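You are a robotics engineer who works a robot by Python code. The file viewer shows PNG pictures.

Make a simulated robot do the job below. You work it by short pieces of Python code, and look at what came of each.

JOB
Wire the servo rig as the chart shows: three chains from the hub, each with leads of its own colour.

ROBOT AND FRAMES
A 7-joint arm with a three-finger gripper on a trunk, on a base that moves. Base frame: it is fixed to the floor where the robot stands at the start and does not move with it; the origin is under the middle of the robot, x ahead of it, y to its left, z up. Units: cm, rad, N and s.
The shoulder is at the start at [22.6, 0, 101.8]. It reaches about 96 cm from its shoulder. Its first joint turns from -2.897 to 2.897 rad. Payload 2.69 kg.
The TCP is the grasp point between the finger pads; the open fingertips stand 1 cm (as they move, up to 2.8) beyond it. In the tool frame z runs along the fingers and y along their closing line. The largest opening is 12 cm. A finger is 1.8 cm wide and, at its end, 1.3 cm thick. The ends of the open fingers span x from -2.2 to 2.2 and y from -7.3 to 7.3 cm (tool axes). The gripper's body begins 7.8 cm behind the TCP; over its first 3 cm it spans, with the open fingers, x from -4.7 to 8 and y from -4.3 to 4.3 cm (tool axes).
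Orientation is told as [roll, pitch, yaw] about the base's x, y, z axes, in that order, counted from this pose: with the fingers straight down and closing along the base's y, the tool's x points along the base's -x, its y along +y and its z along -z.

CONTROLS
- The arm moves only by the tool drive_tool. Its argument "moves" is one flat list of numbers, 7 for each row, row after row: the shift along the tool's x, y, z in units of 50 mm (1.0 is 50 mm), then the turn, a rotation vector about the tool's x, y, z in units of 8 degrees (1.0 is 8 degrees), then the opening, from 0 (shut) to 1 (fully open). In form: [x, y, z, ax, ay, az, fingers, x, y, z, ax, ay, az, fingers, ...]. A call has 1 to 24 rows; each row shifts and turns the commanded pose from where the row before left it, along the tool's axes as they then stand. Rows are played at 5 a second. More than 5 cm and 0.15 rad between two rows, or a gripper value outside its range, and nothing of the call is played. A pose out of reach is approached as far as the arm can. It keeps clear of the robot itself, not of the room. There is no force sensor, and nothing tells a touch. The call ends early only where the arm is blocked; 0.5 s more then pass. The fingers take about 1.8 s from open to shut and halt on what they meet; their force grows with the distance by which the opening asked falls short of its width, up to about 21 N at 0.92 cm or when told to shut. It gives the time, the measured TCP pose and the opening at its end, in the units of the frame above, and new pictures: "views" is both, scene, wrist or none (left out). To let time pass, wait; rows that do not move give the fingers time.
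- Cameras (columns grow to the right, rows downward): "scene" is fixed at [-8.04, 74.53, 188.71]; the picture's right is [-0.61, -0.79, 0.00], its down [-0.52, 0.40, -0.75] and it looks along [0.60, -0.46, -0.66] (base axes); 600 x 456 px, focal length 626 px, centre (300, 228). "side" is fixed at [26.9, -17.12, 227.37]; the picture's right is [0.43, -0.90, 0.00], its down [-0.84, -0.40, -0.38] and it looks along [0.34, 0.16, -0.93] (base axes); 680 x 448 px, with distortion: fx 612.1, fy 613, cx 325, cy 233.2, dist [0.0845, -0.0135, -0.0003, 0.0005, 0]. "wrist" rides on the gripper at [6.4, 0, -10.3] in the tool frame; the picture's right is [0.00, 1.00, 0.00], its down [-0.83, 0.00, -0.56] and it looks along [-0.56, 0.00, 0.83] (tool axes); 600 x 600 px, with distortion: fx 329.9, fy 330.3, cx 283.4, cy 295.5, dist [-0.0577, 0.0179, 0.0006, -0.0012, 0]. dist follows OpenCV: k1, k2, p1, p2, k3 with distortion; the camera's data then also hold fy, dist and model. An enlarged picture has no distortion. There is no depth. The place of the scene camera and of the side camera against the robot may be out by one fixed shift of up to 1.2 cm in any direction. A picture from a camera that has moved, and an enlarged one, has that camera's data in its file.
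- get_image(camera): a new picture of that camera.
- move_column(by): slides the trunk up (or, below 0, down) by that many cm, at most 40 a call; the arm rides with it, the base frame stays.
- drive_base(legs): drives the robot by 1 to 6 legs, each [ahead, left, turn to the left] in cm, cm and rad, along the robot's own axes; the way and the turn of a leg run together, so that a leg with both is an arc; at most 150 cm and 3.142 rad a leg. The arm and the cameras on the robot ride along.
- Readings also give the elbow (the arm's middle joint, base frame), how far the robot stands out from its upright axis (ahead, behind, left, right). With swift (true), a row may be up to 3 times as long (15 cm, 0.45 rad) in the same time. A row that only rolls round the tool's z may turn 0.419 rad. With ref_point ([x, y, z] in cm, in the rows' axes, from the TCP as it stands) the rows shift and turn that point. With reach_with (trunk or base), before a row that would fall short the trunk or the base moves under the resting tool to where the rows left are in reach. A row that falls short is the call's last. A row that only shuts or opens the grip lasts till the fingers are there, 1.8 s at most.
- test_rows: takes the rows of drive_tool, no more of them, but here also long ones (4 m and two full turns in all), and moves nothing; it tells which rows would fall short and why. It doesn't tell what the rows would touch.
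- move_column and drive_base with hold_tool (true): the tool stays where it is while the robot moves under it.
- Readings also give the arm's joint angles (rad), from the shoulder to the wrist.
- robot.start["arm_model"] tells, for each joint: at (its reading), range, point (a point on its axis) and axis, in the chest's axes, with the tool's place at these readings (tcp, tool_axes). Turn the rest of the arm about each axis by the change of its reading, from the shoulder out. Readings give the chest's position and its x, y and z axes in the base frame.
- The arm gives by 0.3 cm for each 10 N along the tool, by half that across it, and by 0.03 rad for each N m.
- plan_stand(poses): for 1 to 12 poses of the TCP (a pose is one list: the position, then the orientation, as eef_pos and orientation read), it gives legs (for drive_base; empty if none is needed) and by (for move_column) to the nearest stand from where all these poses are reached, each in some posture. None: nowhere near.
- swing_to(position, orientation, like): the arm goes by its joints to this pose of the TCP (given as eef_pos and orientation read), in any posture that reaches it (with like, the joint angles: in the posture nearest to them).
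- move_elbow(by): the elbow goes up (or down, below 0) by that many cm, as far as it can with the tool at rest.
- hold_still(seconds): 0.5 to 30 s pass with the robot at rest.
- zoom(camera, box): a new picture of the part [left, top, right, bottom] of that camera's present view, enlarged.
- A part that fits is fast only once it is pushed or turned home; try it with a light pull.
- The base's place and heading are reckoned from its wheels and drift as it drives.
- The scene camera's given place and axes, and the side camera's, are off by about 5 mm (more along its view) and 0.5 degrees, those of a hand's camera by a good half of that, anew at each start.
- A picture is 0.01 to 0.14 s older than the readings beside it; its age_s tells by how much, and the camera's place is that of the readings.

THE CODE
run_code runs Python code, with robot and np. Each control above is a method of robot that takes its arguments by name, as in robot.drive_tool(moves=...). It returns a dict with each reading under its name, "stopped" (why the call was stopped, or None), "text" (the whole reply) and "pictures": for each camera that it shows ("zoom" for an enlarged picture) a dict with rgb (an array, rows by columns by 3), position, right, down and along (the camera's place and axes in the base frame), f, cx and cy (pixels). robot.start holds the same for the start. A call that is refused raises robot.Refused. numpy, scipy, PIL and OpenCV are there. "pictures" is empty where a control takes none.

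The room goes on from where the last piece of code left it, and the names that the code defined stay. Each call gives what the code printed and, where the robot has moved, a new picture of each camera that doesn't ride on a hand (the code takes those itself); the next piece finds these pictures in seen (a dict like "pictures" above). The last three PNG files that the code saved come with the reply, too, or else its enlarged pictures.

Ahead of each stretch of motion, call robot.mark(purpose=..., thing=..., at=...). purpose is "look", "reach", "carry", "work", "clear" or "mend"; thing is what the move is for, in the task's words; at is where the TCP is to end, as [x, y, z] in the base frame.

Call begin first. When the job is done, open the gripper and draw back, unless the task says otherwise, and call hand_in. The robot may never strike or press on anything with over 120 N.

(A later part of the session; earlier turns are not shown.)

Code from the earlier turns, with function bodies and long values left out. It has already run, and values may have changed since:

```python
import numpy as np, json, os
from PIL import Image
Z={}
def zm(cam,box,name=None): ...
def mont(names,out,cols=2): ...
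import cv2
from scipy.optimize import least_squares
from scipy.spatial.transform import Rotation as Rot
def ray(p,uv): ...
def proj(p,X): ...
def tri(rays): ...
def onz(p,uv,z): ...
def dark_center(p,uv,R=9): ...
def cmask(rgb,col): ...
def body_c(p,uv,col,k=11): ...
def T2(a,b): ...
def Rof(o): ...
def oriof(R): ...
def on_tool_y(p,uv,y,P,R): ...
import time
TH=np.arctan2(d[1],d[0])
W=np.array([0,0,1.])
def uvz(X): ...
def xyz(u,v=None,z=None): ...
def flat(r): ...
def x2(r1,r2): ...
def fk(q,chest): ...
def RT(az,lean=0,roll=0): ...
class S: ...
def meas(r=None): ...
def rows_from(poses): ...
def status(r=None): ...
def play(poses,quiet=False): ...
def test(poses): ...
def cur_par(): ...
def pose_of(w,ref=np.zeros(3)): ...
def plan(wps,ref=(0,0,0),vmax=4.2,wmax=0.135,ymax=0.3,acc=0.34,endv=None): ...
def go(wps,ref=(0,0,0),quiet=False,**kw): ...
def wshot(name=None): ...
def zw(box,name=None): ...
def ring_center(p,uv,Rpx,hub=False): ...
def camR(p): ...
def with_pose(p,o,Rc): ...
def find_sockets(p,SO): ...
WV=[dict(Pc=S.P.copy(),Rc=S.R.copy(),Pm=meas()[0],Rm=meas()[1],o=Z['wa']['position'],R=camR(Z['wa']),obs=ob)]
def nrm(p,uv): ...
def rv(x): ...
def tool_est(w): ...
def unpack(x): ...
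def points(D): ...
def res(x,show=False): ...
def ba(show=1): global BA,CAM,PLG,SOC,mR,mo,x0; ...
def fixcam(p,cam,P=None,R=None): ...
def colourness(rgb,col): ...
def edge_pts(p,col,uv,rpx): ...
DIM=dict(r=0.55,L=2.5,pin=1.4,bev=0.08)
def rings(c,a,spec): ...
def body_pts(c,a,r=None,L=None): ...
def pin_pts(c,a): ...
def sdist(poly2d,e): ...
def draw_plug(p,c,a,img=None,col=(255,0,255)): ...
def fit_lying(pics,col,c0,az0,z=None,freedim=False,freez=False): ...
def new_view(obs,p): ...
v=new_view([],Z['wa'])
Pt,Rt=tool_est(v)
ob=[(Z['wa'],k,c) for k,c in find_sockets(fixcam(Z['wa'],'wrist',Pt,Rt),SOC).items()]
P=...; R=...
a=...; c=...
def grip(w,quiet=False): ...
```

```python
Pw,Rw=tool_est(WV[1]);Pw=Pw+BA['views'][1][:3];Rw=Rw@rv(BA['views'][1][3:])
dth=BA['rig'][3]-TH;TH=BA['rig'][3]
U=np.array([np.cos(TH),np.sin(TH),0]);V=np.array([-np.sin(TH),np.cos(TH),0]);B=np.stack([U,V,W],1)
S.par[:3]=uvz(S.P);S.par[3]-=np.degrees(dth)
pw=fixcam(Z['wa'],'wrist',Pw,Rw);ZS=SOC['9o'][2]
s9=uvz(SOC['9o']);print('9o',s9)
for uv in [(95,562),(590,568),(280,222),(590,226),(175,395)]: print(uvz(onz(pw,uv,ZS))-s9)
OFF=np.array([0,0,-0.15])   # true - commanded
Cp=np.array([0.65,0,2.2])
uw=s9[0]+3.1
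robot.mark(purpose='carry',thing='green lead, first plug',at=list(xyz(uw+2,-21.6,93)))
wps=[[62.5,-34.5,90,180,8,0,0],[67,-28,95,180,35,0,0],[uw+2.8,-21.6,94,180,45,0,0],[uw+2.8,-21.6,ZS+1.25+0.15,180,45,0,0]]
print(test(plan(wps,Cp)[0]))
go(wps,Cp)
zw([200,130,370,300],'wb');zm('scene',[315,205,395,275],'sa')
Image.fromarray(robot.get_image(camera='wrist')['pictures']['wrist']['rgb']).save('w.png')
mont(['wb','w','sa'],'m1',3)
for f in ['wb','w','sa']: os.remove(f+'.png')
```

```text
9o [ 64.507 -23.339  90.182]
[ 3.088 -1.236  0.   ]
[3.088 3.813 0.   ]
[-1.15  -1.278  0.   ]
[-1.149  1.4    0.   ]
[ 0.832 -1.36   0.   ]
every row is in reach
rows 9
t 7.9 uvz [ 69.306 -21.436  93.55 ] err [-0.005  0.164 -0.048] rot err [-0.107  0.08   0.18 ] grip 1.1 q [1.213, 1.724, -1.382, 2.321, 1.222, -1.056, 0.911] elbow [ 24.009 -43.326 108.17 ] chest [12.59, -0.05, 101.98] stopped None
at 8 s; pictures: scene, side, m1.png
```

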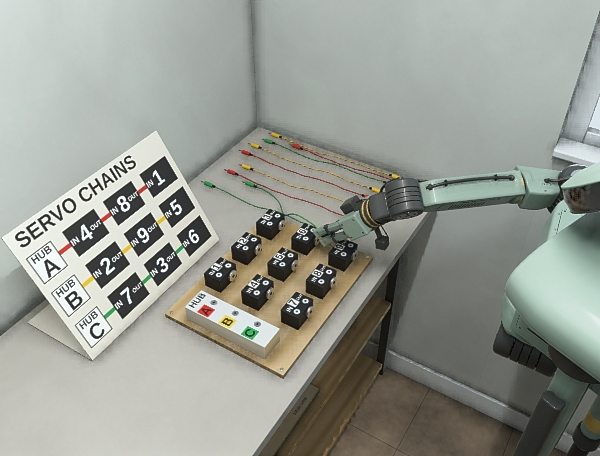

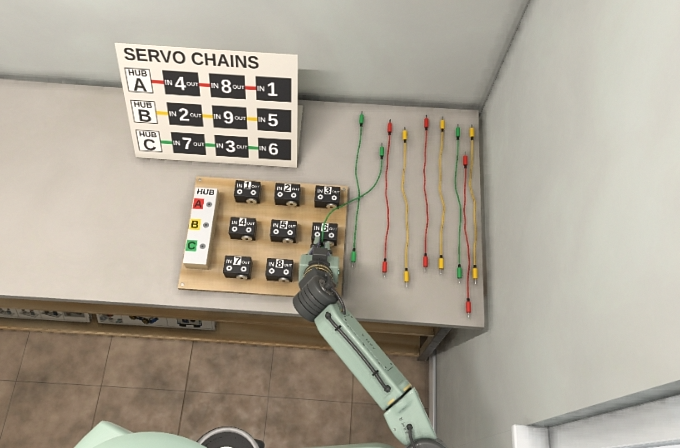

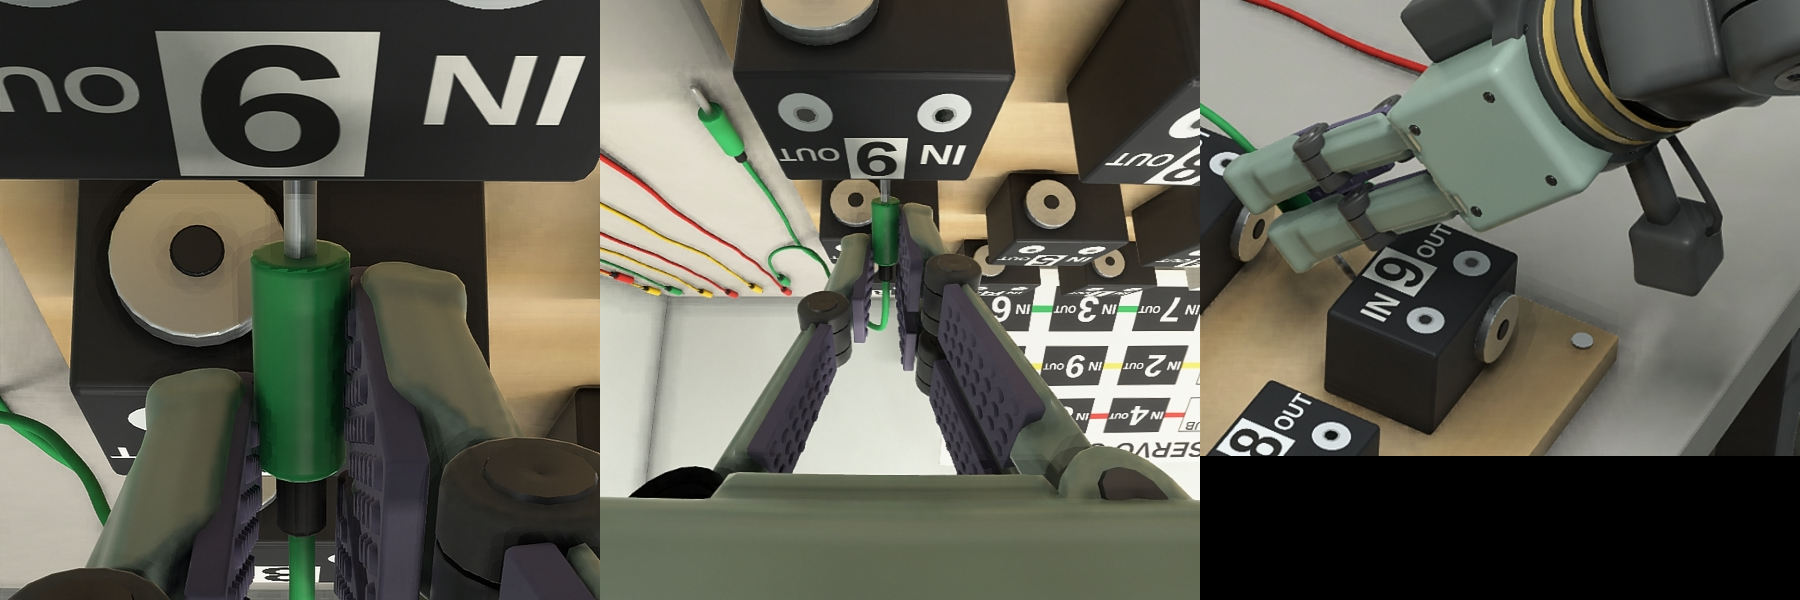

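```python
def zoom_at(cam,X,half_cm,Pt=None,Rt=None,minpx=None):
    """zoom of camera cam round world point X"""
    base=robot.start['pictures'][cam]
    q=fixcam(base,cam,Pt,Rt);uv=proj(q,X);z=(X-q['position'])@q['along']
    H,Wd=base['rgb'].shape[:2]
    h=max(half_cm*q['f']/z,Wd/12.);hy=h*H/Wd
    if z<=0 or not(0<uv[0]<Wd and 0<uv[1]<H): return None
    h=min(h,Wd/2);hy=min(hy,H/2)
    cx=np.clip(uv[0],h,Wd-h);cy=np.clip(uv[1],hy,H-hy)
    p=zm(cam,[cx-h,cy-hy,cx+h,cy+hy]);p['cam']=cam
    return p
def socket_obs(Pt,Rt,maxn=12):
    base=fixcam(robot.start['pictures']['wrist'],'wrist',Pt,Rt);obs=[];done=set();last=None
    for k in sorted(SOC,key=lambda k:np.linalg.norm(SOC[k]-base['position'])):
        if k in done: continue
        d=SOC[k]-base['position'];z=d@base['along']
        if z<2 or np.linalg.norm(d)>2.0*z: continue
        uv=proj(base,SOC[k])
        if not(8<uv[0]<592 and 8<uv[1]<480): continue
        p=zoom_at('wrist',SOC[k],4.5,Pt,Rt);last=p
        for kk,c in find_sockets(fixcam(p,'wrist',Pt,Rt),SOC).items():
            if kk not in done: done.add(kk);obs.append((p,kk,c))
        if len(obs)>=maxn: break
    return obs,last
def locate(add=False,quiet=False):
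    """true tool pose from the sockets that the hand camera sees"""
    global OFFm
    P0,R0_=S.P+OFF,S.R
    obs,last=socket_obs(P0,R0_)
    def f(x):
        P=P0+x[:3];R=R0_@rv(x[3:]);o=P+R@mo;Rc=R@mR;r=[]
        for p,k,c in obs:
            d=Rc.T@(SOC[k]-o);r.extend((d[:2]/d[2]-nrm(p,c))*d[2]/0.012)
        return np.r_[r,x[:3]/0.1,x[3:]/0.004]
    s=least_squares(f,np.zeros(6),loss='soft_l1',f_scale=2);x=s.x
    P=P0+x[:3];R=R0_@rv(x[3:])
    rr=f(x)[:2*len(obs)]*0.012
    if not quiet: print('locate',[k for _,k,_ in obs],'true-cmd',uvz(P-S.P),'rot',np.degrees(x[3:]),'maxres',np.abs(rr).max().round(3) if len(obs) else None)
    if add and len(obs)>=3:
        good=[o for o,e in zip(obs,rr.reshape(-1,2)) if np.abs(e).max()<0.1]
        WV.append(new_view(good,last))
    S.Pt,S.Rt=P,R
    return P,R
def avec(al,be): # pin direction in tool axes; al=0: along +x, 90: along +z
    return np.array([np.cos(al)*np.cos(be),np.sin(be),np.sin(al)*np.cos(be)])
def fit_held(col,c0,al0,cams=('wrist',),save=None,P=None,R=None):
    P=S.Pt if P is None else P;R=S.Rt if R is None else R
    c0=np.array(c0,float);pics=[];E=[]
    for cam in cams:
        p=zoom_at(cam,P+R@c0,3.2,P,R)
        if p is None: continue
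        p=fixcam(p,cam,P,R);X=P+R@c0;dz=(X-p['position'])@p['along']
        pics.append(p);E.append((edge_pts(p,col,proj(p,X),0.55*p['f']/dz),dz/p['f']))
    def f(x):
        pts=body_pts(P+R@x[:3],R@avec(x[3],x[4]));out=[]
        for p,(e,s) in zip(pics,E):
            if len(e): 
                d=sdist(proj(p,pts),e)*s;out.append(np.where(d>0,d*2,d))
        return np.concatenate(out+[(x-np.r_[c0,np.radians(al0),0])*1e-2])
    x=np.r_[c0,np.radians(al0),0]
    for fs in (0.1,0.03,0.012): x=least_squares(f,x,loss='cauchy',f_scale=fs).x
    c=x[:3];a=avec(x[3],x[4]);tip=c+a*(DIM['L']/2+DIM['pin'])
    print('held c',c,'alpha',np.degrees(x[3]).round(1),'beta',np.degrees(x[4]).round(1),'tip',tip,'med',np.median(np.abs(f(x))).round(3))
    if save:
        ims=[draw_plug(p,P+R@c,R@a) for p in pics];H=max(i.shape[0] for i in ims)
        Image.fromarray(np.concatenate([np.pad(i,((0,H-i.shape[0]),(0,0),(0,0))) for i in ims],1)).save(save+'.png')
    S.pics=pics
    return c,a
locate(add=True);ba();locate()
c,a=fit_held('g',[1.05,0,2.2],0,save='a')
```

```text
locate ['9i', '9o', '1o', '2i', '5i', '5o', '1i'] true-cmd [-0.055  0.272 -0.048] rot [-0.087 -0.018  0.172] maxres 0.005
side rms 0.005315460302741 max 0.03289134301439286
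scene rms 0.004188837240479429 max 0.014806962824142728
wrist rms 0.0127126602008497 max 0.05396371833895977
wrist rms 0.006633676031125268 max 0.014915531167626839
wrist rms 0.0024941998734944095 max 0.00458102823815424
sc 0.0008511458267073461
hub [0.    0.    0.002]
zp 85.56391626395205
side [-0.234  0.283 -0.63   0.002  0.005  0.004]
scene [ 0.249  0.028 -0.444 -0.001  0.    -0.001]
mount [ 0.055 -0.063  0.252 -0.004 -0.    -0.007]
fing [0.91  2.658 0.993]
views [[ 0.006 -0.043 -0.017 -0.001 -0.001 -0.001]
 [ 0.035 -0.012  0.011  0.001 -0.     0.   ]
 [-0.041  0.054  0.014  0.    -0.001  0.002]]
7i [64.541  0.025 90.211] theta 20.98828621572905 G2n [ 61.299 -34.94   85.564]
locate ['5i', '5o', '9i', '9o', '2i', '1i', '1o'] true-cmd [-0.044  0.205 -0.019] rot [-0.056  0.077  0.158] maxres 0.008
held c [ 0.816 -0.038  3.025] alpha 14.8 beta -0.3 tip [ 3.427 -0.053  3.715] med 0.017
at 8 s; pictures: a.png
```

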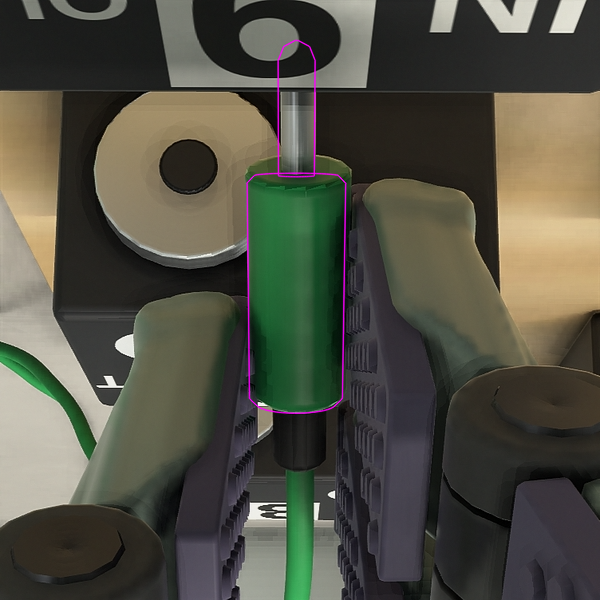

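```python
ZS=SOC['9o'][2];uw=uvz(SOC['9o'])[0]+3.17
def direct(ws,ref=(0,0,0),quiet=False):
    ref=np.array(ref,float);poses=[pose_of(np.array(w,float),ref) for w in ws]
    S.par=np.array(ws[-1],float);S.par[:3]=uvz(poses[-1][0])
    return play(poses,quiet)
robot.mark(purpose='work',thing='green lead, first plug: swing it upright in the fingers',at=list(xyz(uw,-21.6,94.5)))
ws=[]
for psi,lean in [(45,45),(36,44),(27,43),(18,42),(9,41),(0,40)]:
    t=np.radians(psi);ws.append([uw+0.04+0.2+2.9*np.sin(t),-21.6,89.52+2.9*np.cos(t),180,lean,0,0])
direct(ws,Cp)
def looks(X,cams=('wrist','scene','side'),half=3.5,name='m1',draw=None):
    ims=[];out={}
    for cam in cams:
        p=zoom_at(cam,X,half,S.Pt,S.Rt)
        if p is None: continue
        p=fixcam(p,cam,S.Pt,S.Rt);out[cam]=p
        im=p['rgb'].copy()
        if draw: im=draw(p,im)
        ims.append(im)
    H=max(i.shape[0] for i in ims)
    Image.fromarray(np.concatenate([np.pad(i,((0,H-i.shape[0]),(0,0),(0,0))) for i in ims],1)).save(name+'.png')
    return out
locate();LK=looks(S.Pt+S.Rt@np.array([1.5,0,3.2]),('wrist','scene'))
```

```text
t 9.5 uvz [ 67.165 -21.598  94.4  ] err [ 0.156  0.002 -0.123] rot err [ 0.363 -0.451 -0.111] grip 1.1 q [1.244, 1.784, -1.321, 2.323, 1.375, -1.103, 0.862] elbow [ 22.994 -43.096 110.02 ] chest [12.54, 0.02, 101.56] stopped None
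locate ['5i', '5o', '9i', '9o', '4o', '8o', '2i', '1i', '1o'] true-cmd [ 0.081  0.036 -0.039] rot [ 0.34  -0.512 -0.148] maxres 0.017
at 10 s; pictures: scene, side, m1.png
```

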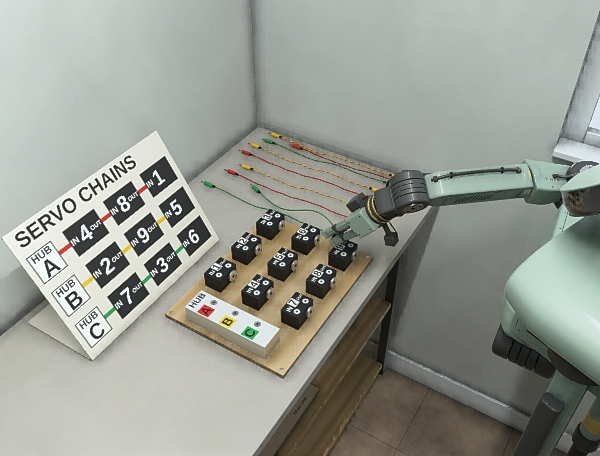

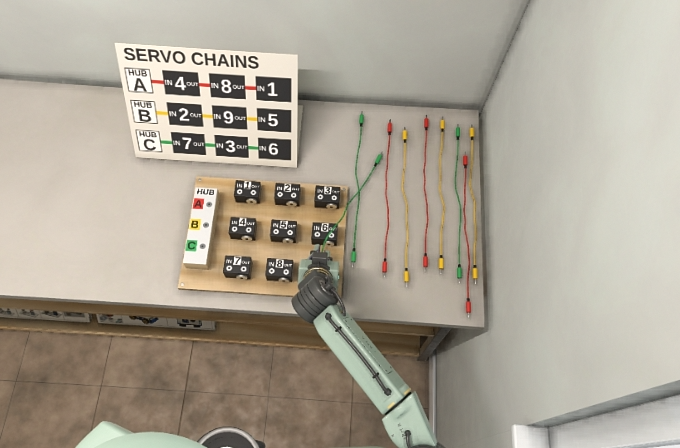

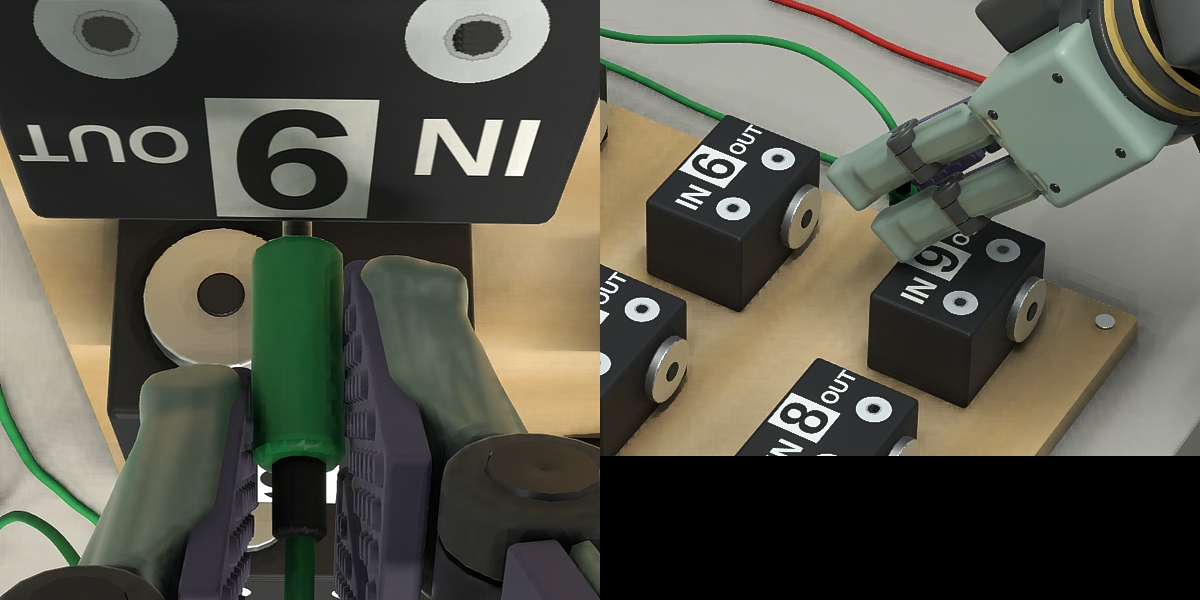

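```python
p=LK['wrist']
def on_u(p,uv,u):
    o,d=ray(p,uv);return o+d*(u-o@U)/(d@U)
rear=on_u(p,(299,454),uw+0.2);front=on_u(p,(298,237),uw+0.2-0.5)
print('rear',uvz(rear),S.Rt.T@(rear-S.Pt),'front edge',uvz(front),'C',uvz(S.Pt+S.Rt@Cp))
c,a=fit_held('g',[0.9,0,2.5],50,save='a')
```

```text
rear [ 67.885 -21.565  93.037] [0.336 0.009 1.617] front edge [ 67.385 -21.607  90.577] C [ 68.025 -21.578  92.389]
held c [ 0.809 -0.012  3.439] alpha 41.1 beta -1.3 tip [ 2.841 -0.073  5.215] med 0.012
at 10 s; pictures: a.png
```

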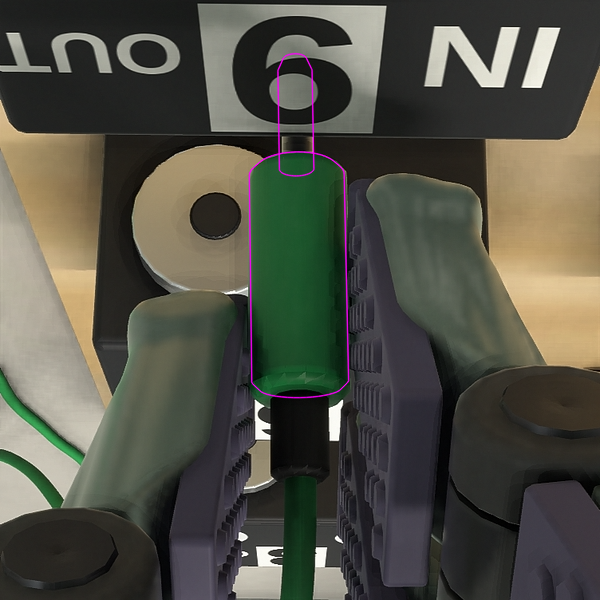

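```python
ws=[[uw+0.04+0.2,-21.6,92.42,180,lean,0,0] for lean in (35,28,21,14,7,2,0)]
direct(ws,Cp)
locate(add=True);LK=looks(S.Pt+S.Rt@np.array([0.6,0,3.2]),('wrist','scene','side'))
```

```text
t 11.3 uvz [ 68.634 -21.456  94.43 ] err [ 0.059  0.144 -0.19 ] rot err [ 0.057 -0.229 -0.09 ] grip 1.1 q [0.827, 1.888, -1.419, 1.737, 1.909, -1.658, 0.583] elbow [ 37.087 -38.47  113.42 ] chest [12.58, 0.01, 101.77] stopped None
locate ['9i', '9o', '8i', '8o', '5i', '5o', '4o', '3i', '3o', '1i', '1o'] true-cmd [ 0.081 -0.006 -0.052] rot [ 0.087 -0.2   -0.014] maxres 0.013
at 11 s; pictures: scene, side, m1.png
```

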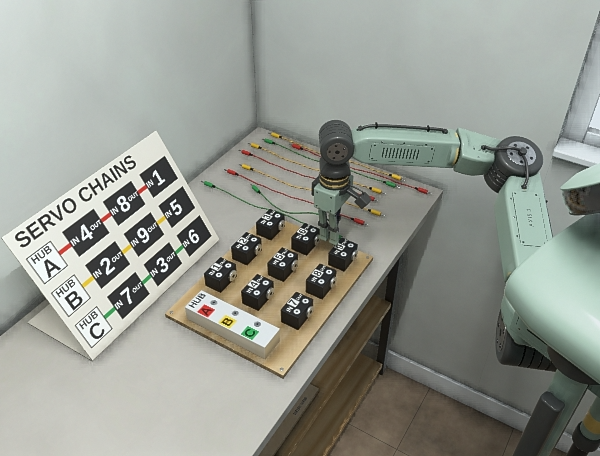

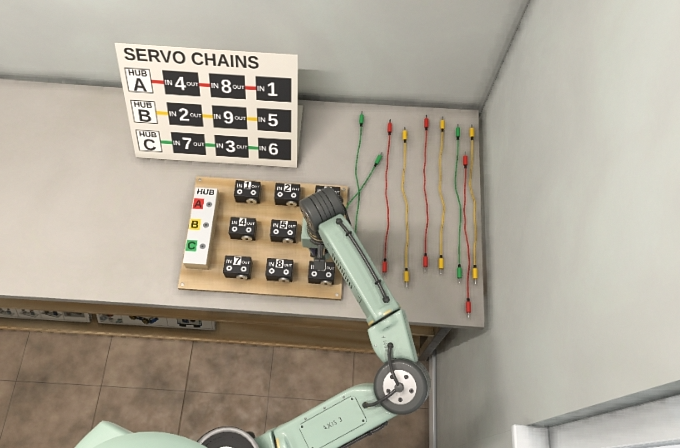

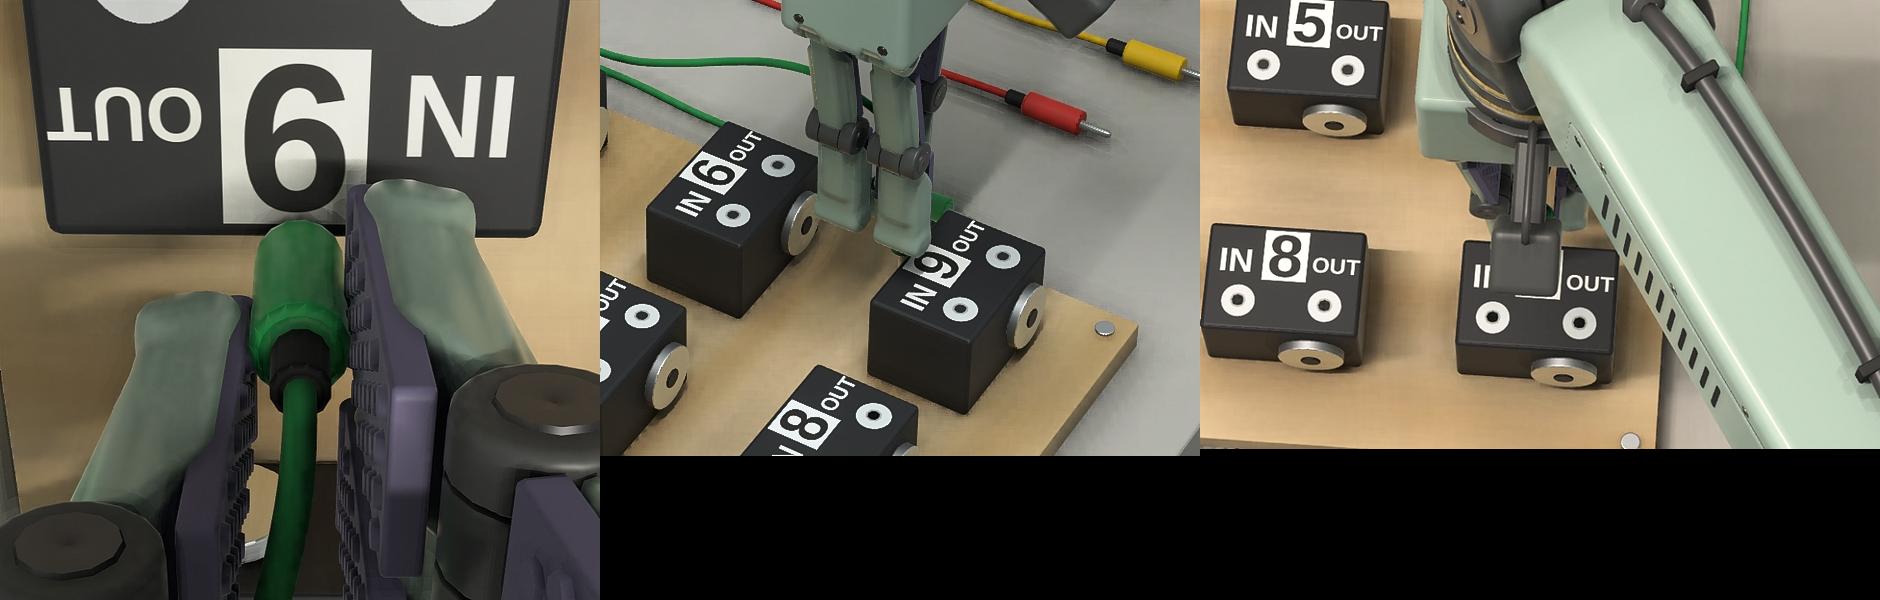

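```python
ba(0)
s=uvz(SOC['7i'])
wps=[[68.4,-21.6,96,180,0,0,0],[72,-22,110,180,15,0,0],[70,-12,126,185,35,0,0],[63,18,127,205,38,0,0],[62,33,119,225,25,0,0],[63,22,106,255,5,0,0],[s[0],s[1]+3,98,270,0,0,0],[s[0],s[1],ZS+3.3+1.2,270,0,0,0]]
poses,ws=plan(wps,Cp);print(len(poses));print(test(poses[:24]))
if len(poses)>24: print(test(poses[1::2]))
```

```text
sc 0.0009712249722689466
hub [0.    0.    0.002]
zp 85.56010471800369
side [-0.244  0.268 -0.615  0.002  0.005  0.003]
scene [ 0.179  0.001 -0.436 -0.001 -0.    -0.002]
mount [ 0.057 -0.062  0.242 -0.004 -0.001 -0.007]
fing [0.901 2.648 0.993]
views [[-0.003 -0.037 -0.027 -0.001 -0.001 -0.002]
 [ 0.025 -0.003 -0.001  0.001 -0.    -0.   ]
 [-0.054  0.07   0.005 -0.    -0.     0.001]
 [ 0.03  -0.027  0.031  0.001 -0.     0.001]]
7i [64.514  0.043 90.208] theta 21.023689994868125 G2n [ 61.293 -34.928  85.56 ]
34
every row is in reach
every row is in reach
at 11 s; pictures: scene, side
```

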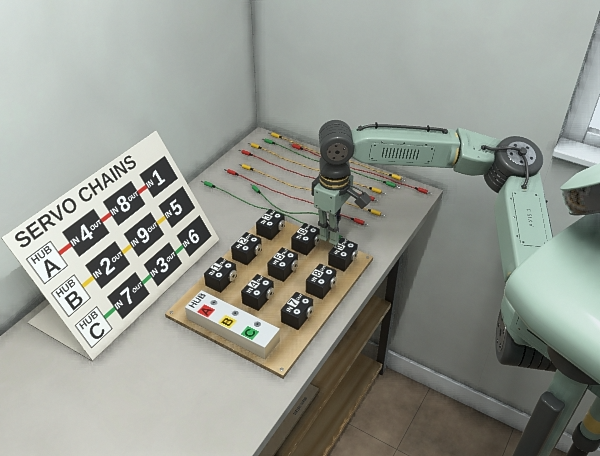

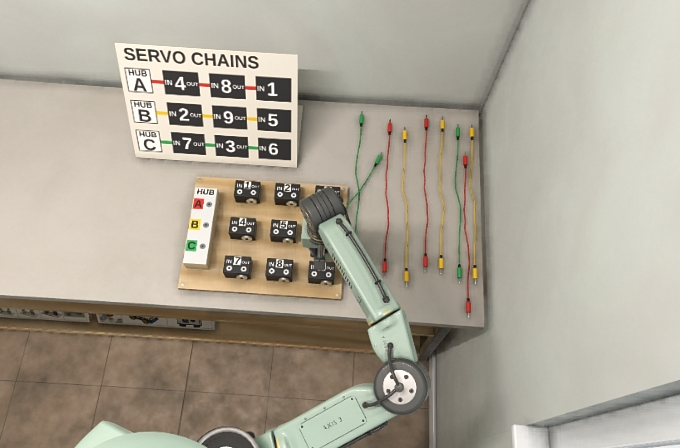

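```python
robot.mark(purpose='carry',thing='green lead, first plug to servo 7 IN',at=list(SOC['7i']+[0,0,5]))
wps=[[68.4,-21.7,96,180,0,0,0],[74,-27,110,180,15,0,0],[74,-25,124,182,35,0,0],[67,0,128,195,38,0,0],[62,30,125,220,32,0,0]]
poses,ws=plan(wps,Cp,vmax=4.7);print(len(poses),test(poses[:24]))
go(wps,Cp,vmax=4.7)
S.Pt,S.Rt=S.P+OFF,S.R
LK=looks(S.Pt+S.Rt@np.array([0.6,0,3.2]),('wrist','scene','side'))
```

```text
22 every row is in reach
rows 22
t 16.1 uvz [ 61.546  29.533 127.09 ] err [ 0.017 -0.072 -0.12 ] rot err [0.219 0.201 0.075] grip 1.1 q [-0.344, 2.166, -0.977, 1.258, 1.641, -1.841, 0.7] elbow [ 50.06   -6.099 123.69 ] chest [12.57, 0.01, 101.82] stopped None
at 16 s; pictures: scene, side, m1.png
```

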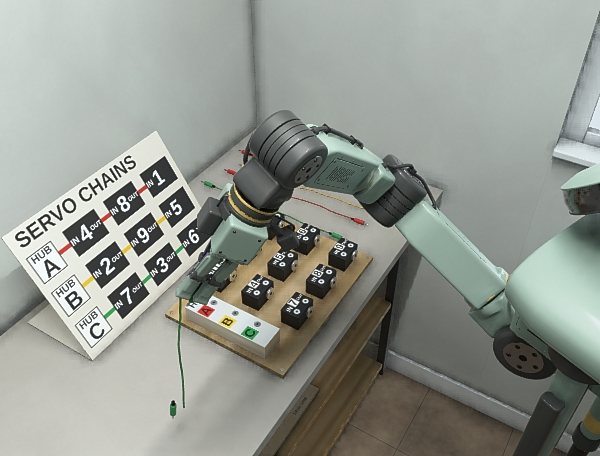

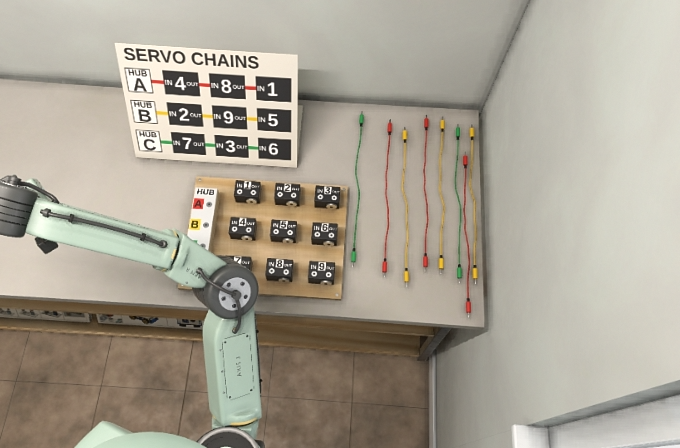

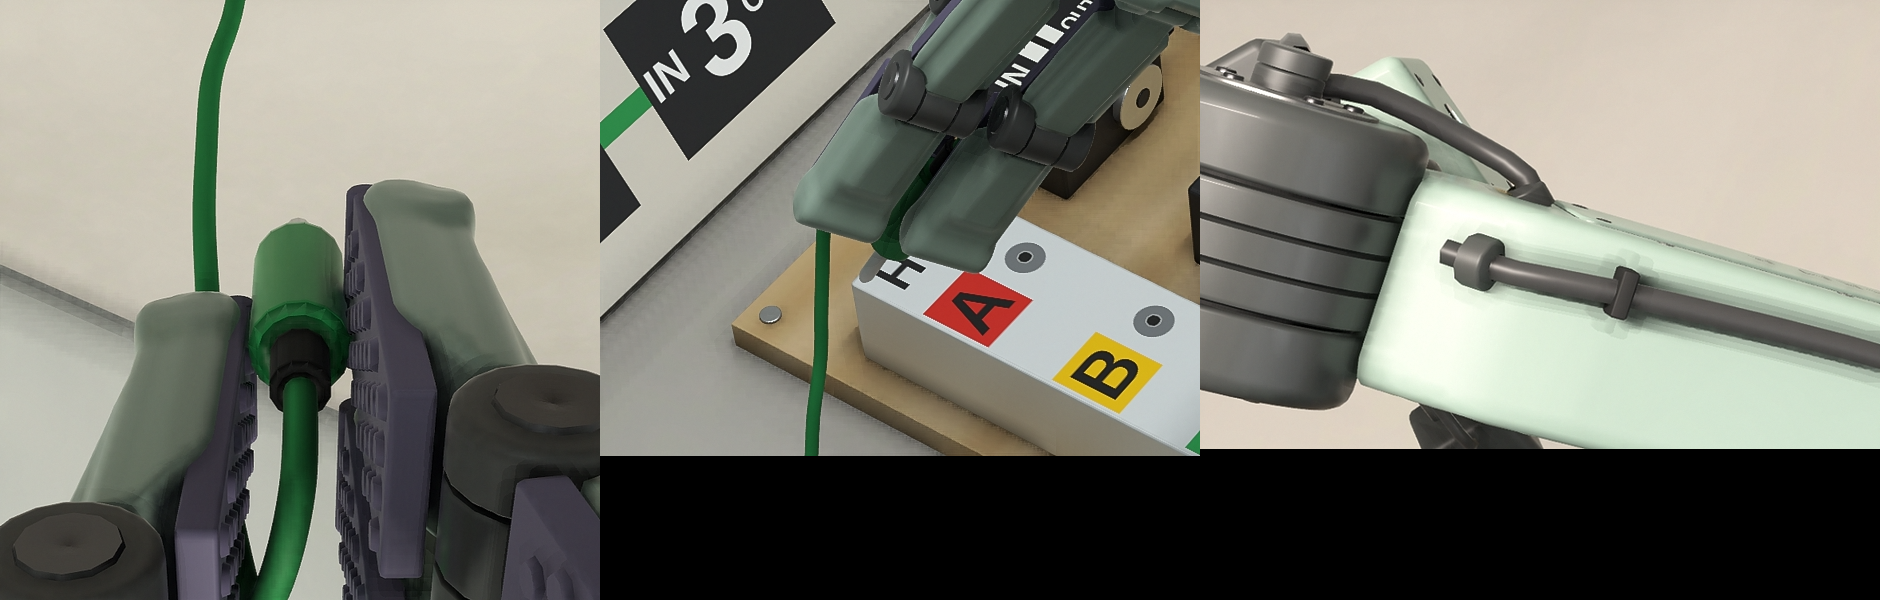

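```python
zm('scene',[120,350,240,445],'a')
time.sleep(1)
zm('scene',[100,270,330,450],'b')
Image.fromarray(robot.get_image(camera='wrist')['pictures']['wrist']['rgb']).save('w.png')
```

```text
at 21 s; pictures: a.png, b.png, w.png
```

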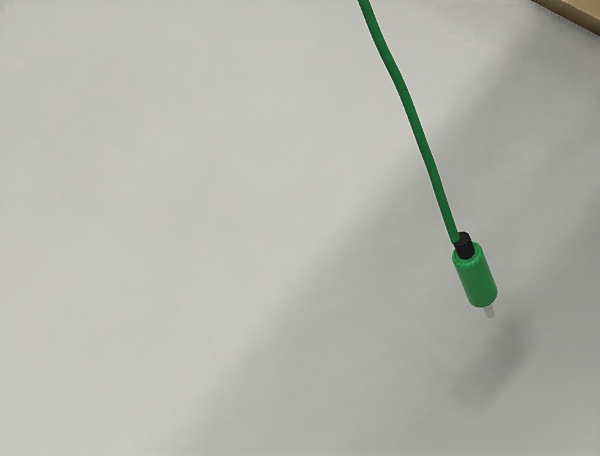

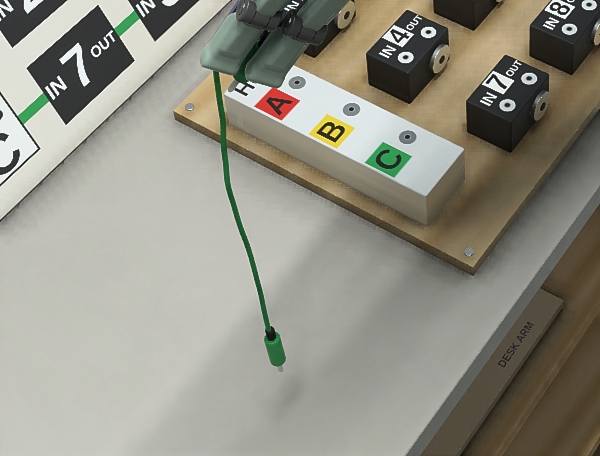

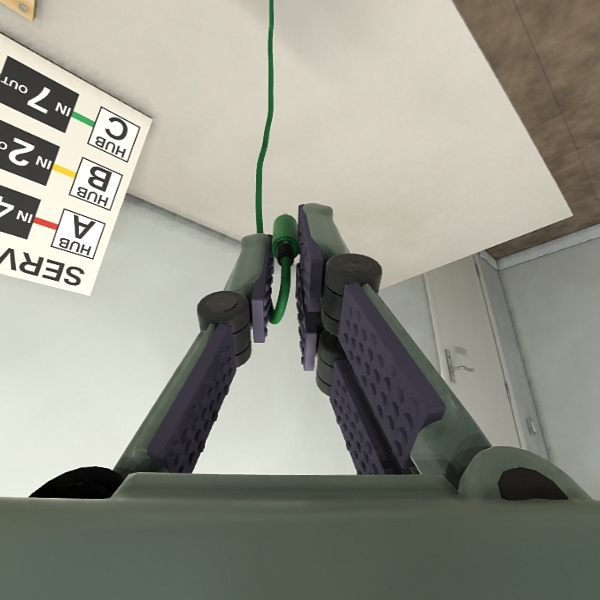

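```python
s=uvz(SOC['7i'])
wps=[[65,33,118,232,22,0,0],[65.5,23,106,255,5,0,0],[s[0],s[1]+6,98.5,268,0,0,0],[s[0],s[1],ZS+4.6,270,0,0,0]]
go(wps,Cp)
locate(add=True)
LK=looks(S.Pt+S.Rt@np.array([0.6,0,5.0]),('wrist','scene','side'),half=2.5)
```

```text
rows 15
t 24.9 uvz [64.469  0.656 96.83 ] err [-0.046 -0.037 -0.181] rot err [ 0.115 -0.057 -0.045] grip 1.1 q [0.424, 1.826, -1.262, 1.888, 1.916, -1.77, -0.4] elbow [ 47.785 -30.608 111.81 ] chest [12.51, 0.01, 101.84] stopped None
locate ['7o', '4i', '4o', 'B', 'A'] true-cmd [-0.055 -0.013 -0.056] rot [ 0.096 -0.163 -0.073] maxres 0.003
at 25 s; pictures: scene, side, m1.png
```

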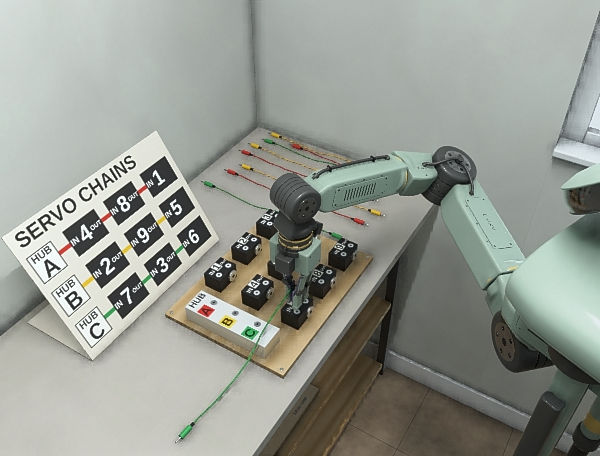

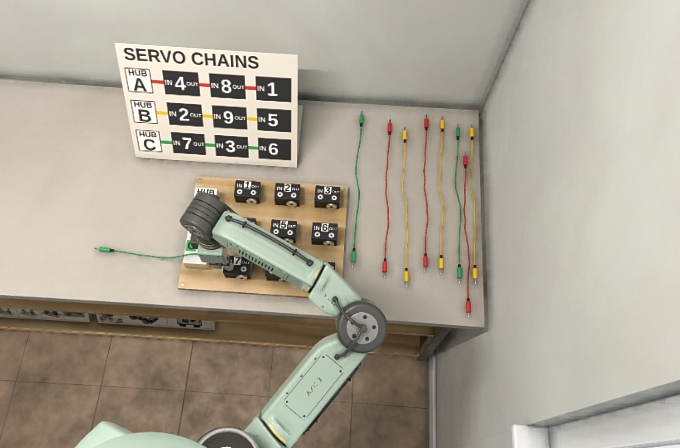

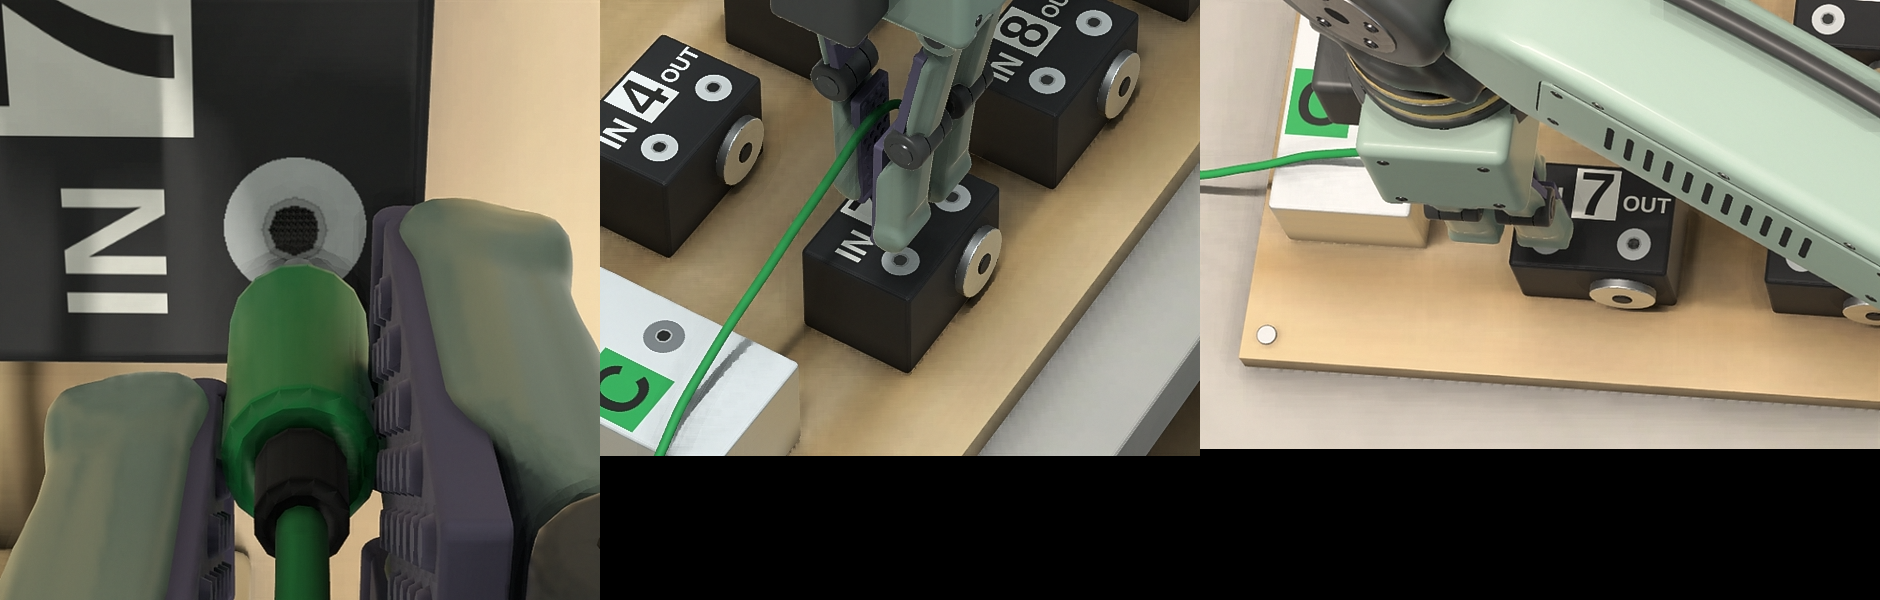

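```python
ba(0);locate()
P3,R3=tool_est(WV[3]);P3=P3+BA['views'][3][:3];R3=R3@rv(BA['views'][3][3:])
uw=uvz(SOC['9o'])[0]+3.17
print('contact in tool',R3.T@(xyz(uw+0.2,-21.6,ZS-0.3)-P3))
p=fixcam(zm('wrist',[250,195,320,275]),'wrist',S.Pt,S.Rt);Z['hw']=p
print(p['f'],p['cx'],p['cy'],p['rgb'].shape)
im=cv2.resize(p['rgb'],None,fx=1.5,fy=1.5,interpolation=cv2.INTER_CUBIC)
im=(255*(im/255.)**0.6).astype(np.uint8)
Image.fromarray(im).save('a.png')
```

```text
sc 0.0007356502144780069
hub [ 0. -0. -0.]
zp 85.55375740924224
side [-0.24   0.301 -0.658  0.002  0.005  0.004]
scene [ 0.24   0.024 -0.472 -0.001  0.    -0.002]
mount [ 0.059 -0.055  0.248 -0.004 -0.001 -0.007]
fing [0.902 2.646 0.993]
views [[-0.    -0.034 -0.036 -0.001 -0.001 -0.002]
 [ 0.027 -0.002 -0.008  0.001 -0.    -0.   ]
 [-0.045  0.065 -0.004 -0.    -0.     0.001]
 [ 0.041 -0.03   0.023  0.001 -0.     0.001]
 [-0.023  0.003  0.033  0.    -0.001  0.001]]
7i [64.535  0.035 90.199] theta 20.995354312836422 G2n [ 61.297 -34.927  85.554]
locate ['7o', '4i', '4o', 'B', 'A'] true-cmd [-0.034 -0.021 -0.064] rot [ 0.082 -0.132 -0.068] maxres 0.003
contact in tool [0.785 0.    4.633]
2458.3 287.3 752.7 (600, 600, 3)
at 25 s; pictures: a.png
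```

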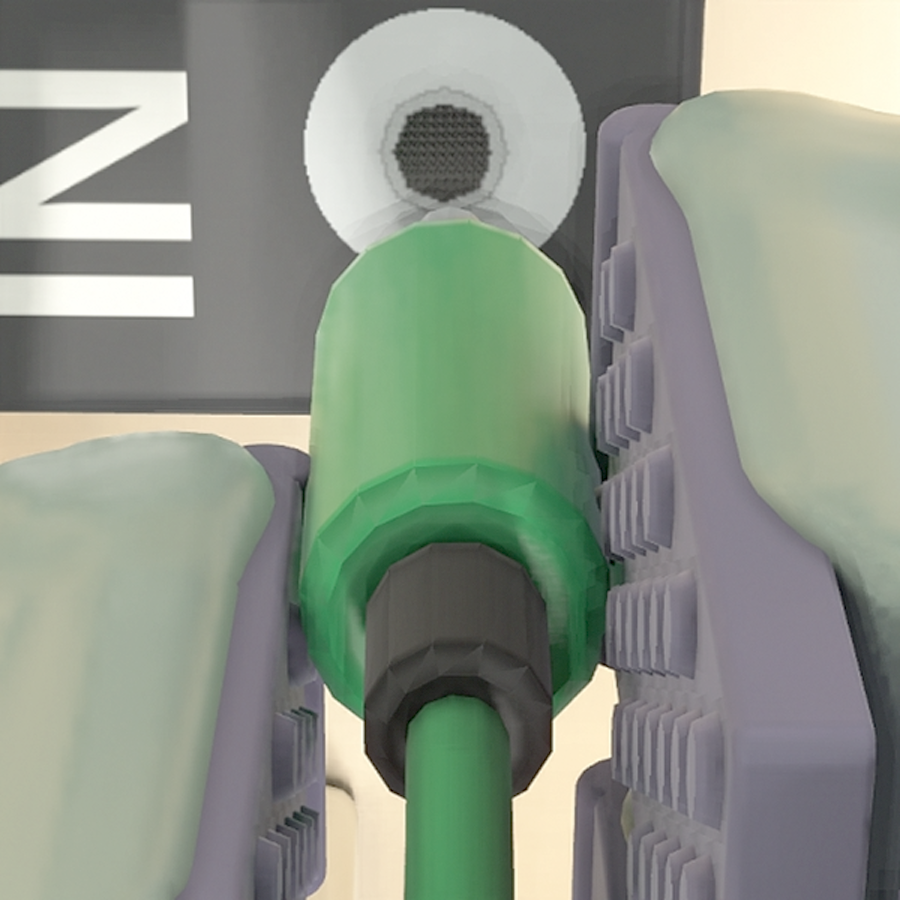

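```python
p=Z['hw']
eb=(np.array([(440,221),(467,221),(523,237),(566,272),(587,325),(370,243),(333,285),(316,335),(313,400),(307,500),(301,590),(590,380),(315,668),(358,713),(556,712),(600,680)],float)+.5)/1.5-.5
et=(np.array([(452,207),(430,215),(474,215)],float)+.5)/1.5-.5
def fit2(wall=None,r=0.55):
    def f(x):
        c=S.Pt+S.Rt@x[:3];a=S.Rt@avec(x[3],x[4]);s=14/p['f']
        out=[sdist(proj(p,body_pts(c,a,r)),eb)*s,sdist(proj(p,pin_pts(c,a)),et)*s]
        if wall: 
            aa=avec(x[3],x[4]);out.append([x[0]+aa[0]*(wall[1]-x[2])/aa[2]-wall[0]])
        return np.concatenate(out)
    s=least_squares(f,[0.7,0,3,np.pi/2,0]);x=s.x;a=avec(x[3],x[4])
    print(r,'c',x[:3],'al',np.degrees(x[3:]),'tip',x[:3]+a*2.7,'rms',np.sqrt(np.mean(s.fun**2)).round(4));return x[:3],a
for r_ in (0.53,0.54,0.55): fit2(r=r_)
c,a=fit2((0.785,4.633),0.543)
Image.fromarray(draw_plug(p,S.Pt+S.Rt@c,S.Rt@a)).save('a.png')
print('socket in tool',S.Rt.T@(SOC['7i']-S.Pt))
```

```text
0.53 c [1.074 0.005 2.131] al [93.611 -0.663] tip [ 0.904 -0.026  4.826] rms 0.0095
0.54 c [0.969 0.006 2.363] al [93.13  -0.668] tip [ 0.822 -0.026  5.059] rms 0.0094
0.55 c [0.871 0.007 2.581] al [92.719 -0.668] tip [ 0.743 -0.025  5.278] rms 0.0094
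0.543 c [0.894 0.005 2.529] al [92.735 -0.633] tip [ 0.765 -0.024  5.226] rms 0.01
socket in tool [ 0.653 -0.044  6.747]
at 25 s; pictures: a.png
```

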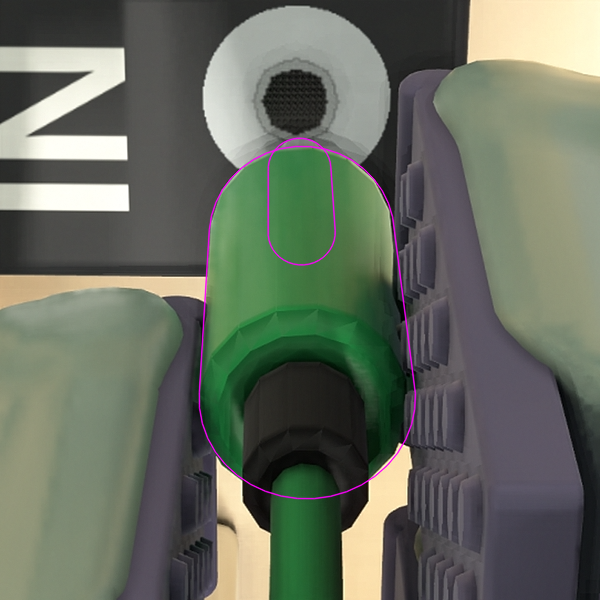

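```python
def set_held(c,a):
    S.c,S.a=np.array(c),np.array(a)/np.linalg.norm(a);S.tip=S.c+S.a*2.7
def upright():
    """lean, roll that make the held plug vertical"""
    dR=S.R.T@S.Rt;a=dR@S.a
    return np.degrees(np.arctan2(a[0],a[2])),np.degrees(np.arcsin(a[1]))
def tip_err():
    return uvz((S.Pt+S.Rt@S.tip)-(S.P+S.R@S.tip))
def tip_report(k):
    t=S.Pt+S.Rt@S.tip;print('tip - socket',uvz(t-SOC[k]),'axis',uvz(S.Rt@S.a))
set_held(c,a)
lean,roll=upright();e=tip_err();s=uvz(SOC['7i'])-e;print(lean,roll,e)
robot.mark(purpose='work',thing='green lead: plug into servo 7 IN',at=list(SOC['7i']+[0,0,3.8]))
direct([[s[0],s[1],s[2]+h,270,lean,roll,0] for h in (0.9,0.4,0.0,-0.35,-0.7)],S.tip)
locate();tip_report('7i')
LK=looks(S.Pt+S.Rt@S.c,('wrist',),half=2.0,draw=lambda p,im:draw_plug(p,S.Pt+S.Rt@S.c,S.Rt@S.a,im))
```

```text
-2.8676512787733754 -0.7115184316896145 [-0.025 -0.009 -0.066]
t 26.2 uvz [64.512  0.993 94.68 ] err [-0.088 -0.076 -0.065] rot err [-0.035  0.111  0.05 ] grip 1.1 q [0.393, 1.834, -1.323, 1.89, 1.894, -1.766, -0.386] elbow [ 48.672 -29.471 112.16 ] chest [12.55, 0.01, 101.77] stopped None
locate ['7o', '4i', '4o', 'B', 'A'] true-cmd [-0.01  -0.05   0.097] rot [ 0.05   0.033 -0.073] maxres 0.004
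tip - socket [ 0.021 -0.044 -0.537] axis [-0.001 -0.003 -1.   ]
at 26 s; pictures: scene, side, m1.png
```

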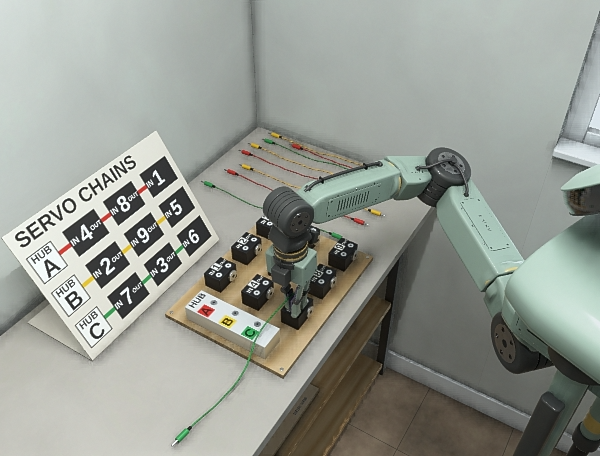

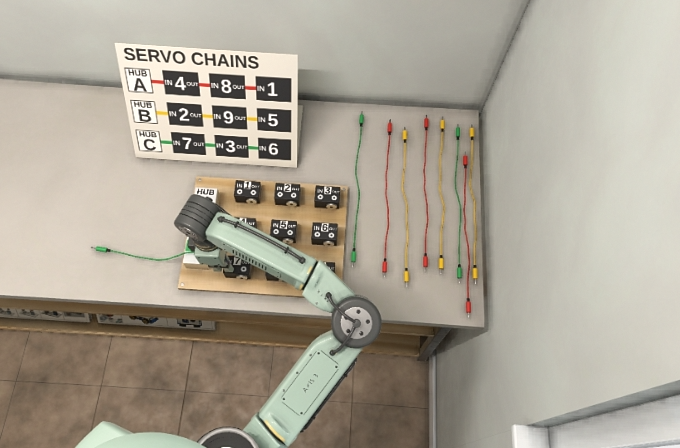

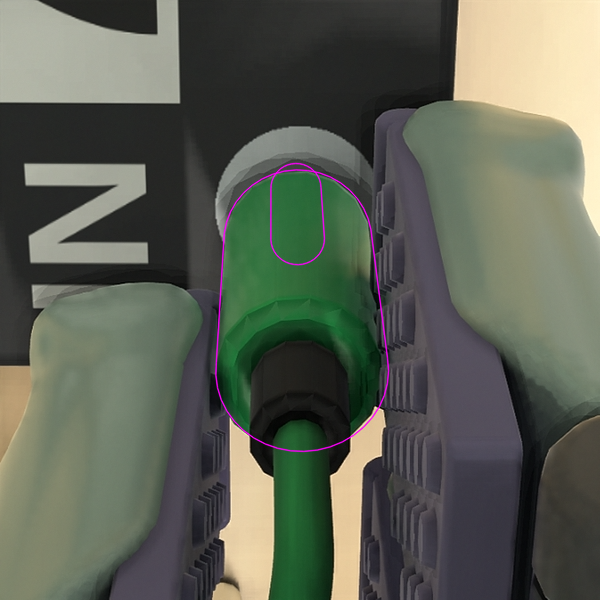

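```python
direct([[s[0],s[1],s[2]+h,270,lean,roll,0] for h in (-1.1,-1.5,-1.8)],S.tip)
locate();tip_report('7i')
LK=looks(S.Pt+S.Rt@S.c,('wrist','scene','side'),half=2.0,draw=lambda p,im:draw_plug(p,S.Pt+S.Rt@S.c,S.Rt@S.a,im) if p['cam']=='wrist' else im)
```

```text
t 27.0 uvz [64.554  1.073 94.07 ] err [-0.046  0.004  0.425] rot err [0.194 0.054 0.049] grip 1.1 q [0.391, 1.824, -1.332, 1.899, 1.88, -1.761, -0.38] elbow [ 48.587 -29.609 111.63 ] chest [12.5, -0.02, 101.79] stopped None
locate ['7o', '4i', '4o', 'B'] true-cmd [-0.024 -0.058  0.585] rot [ 0.187  0.074 -0.044] maxres 0.004
tip - socket [ 0.019 -0.055 -1.148] axis [ 0.002 -0.004 -1.   ]
at 27 s; pictures: scene, side, m1.png
```

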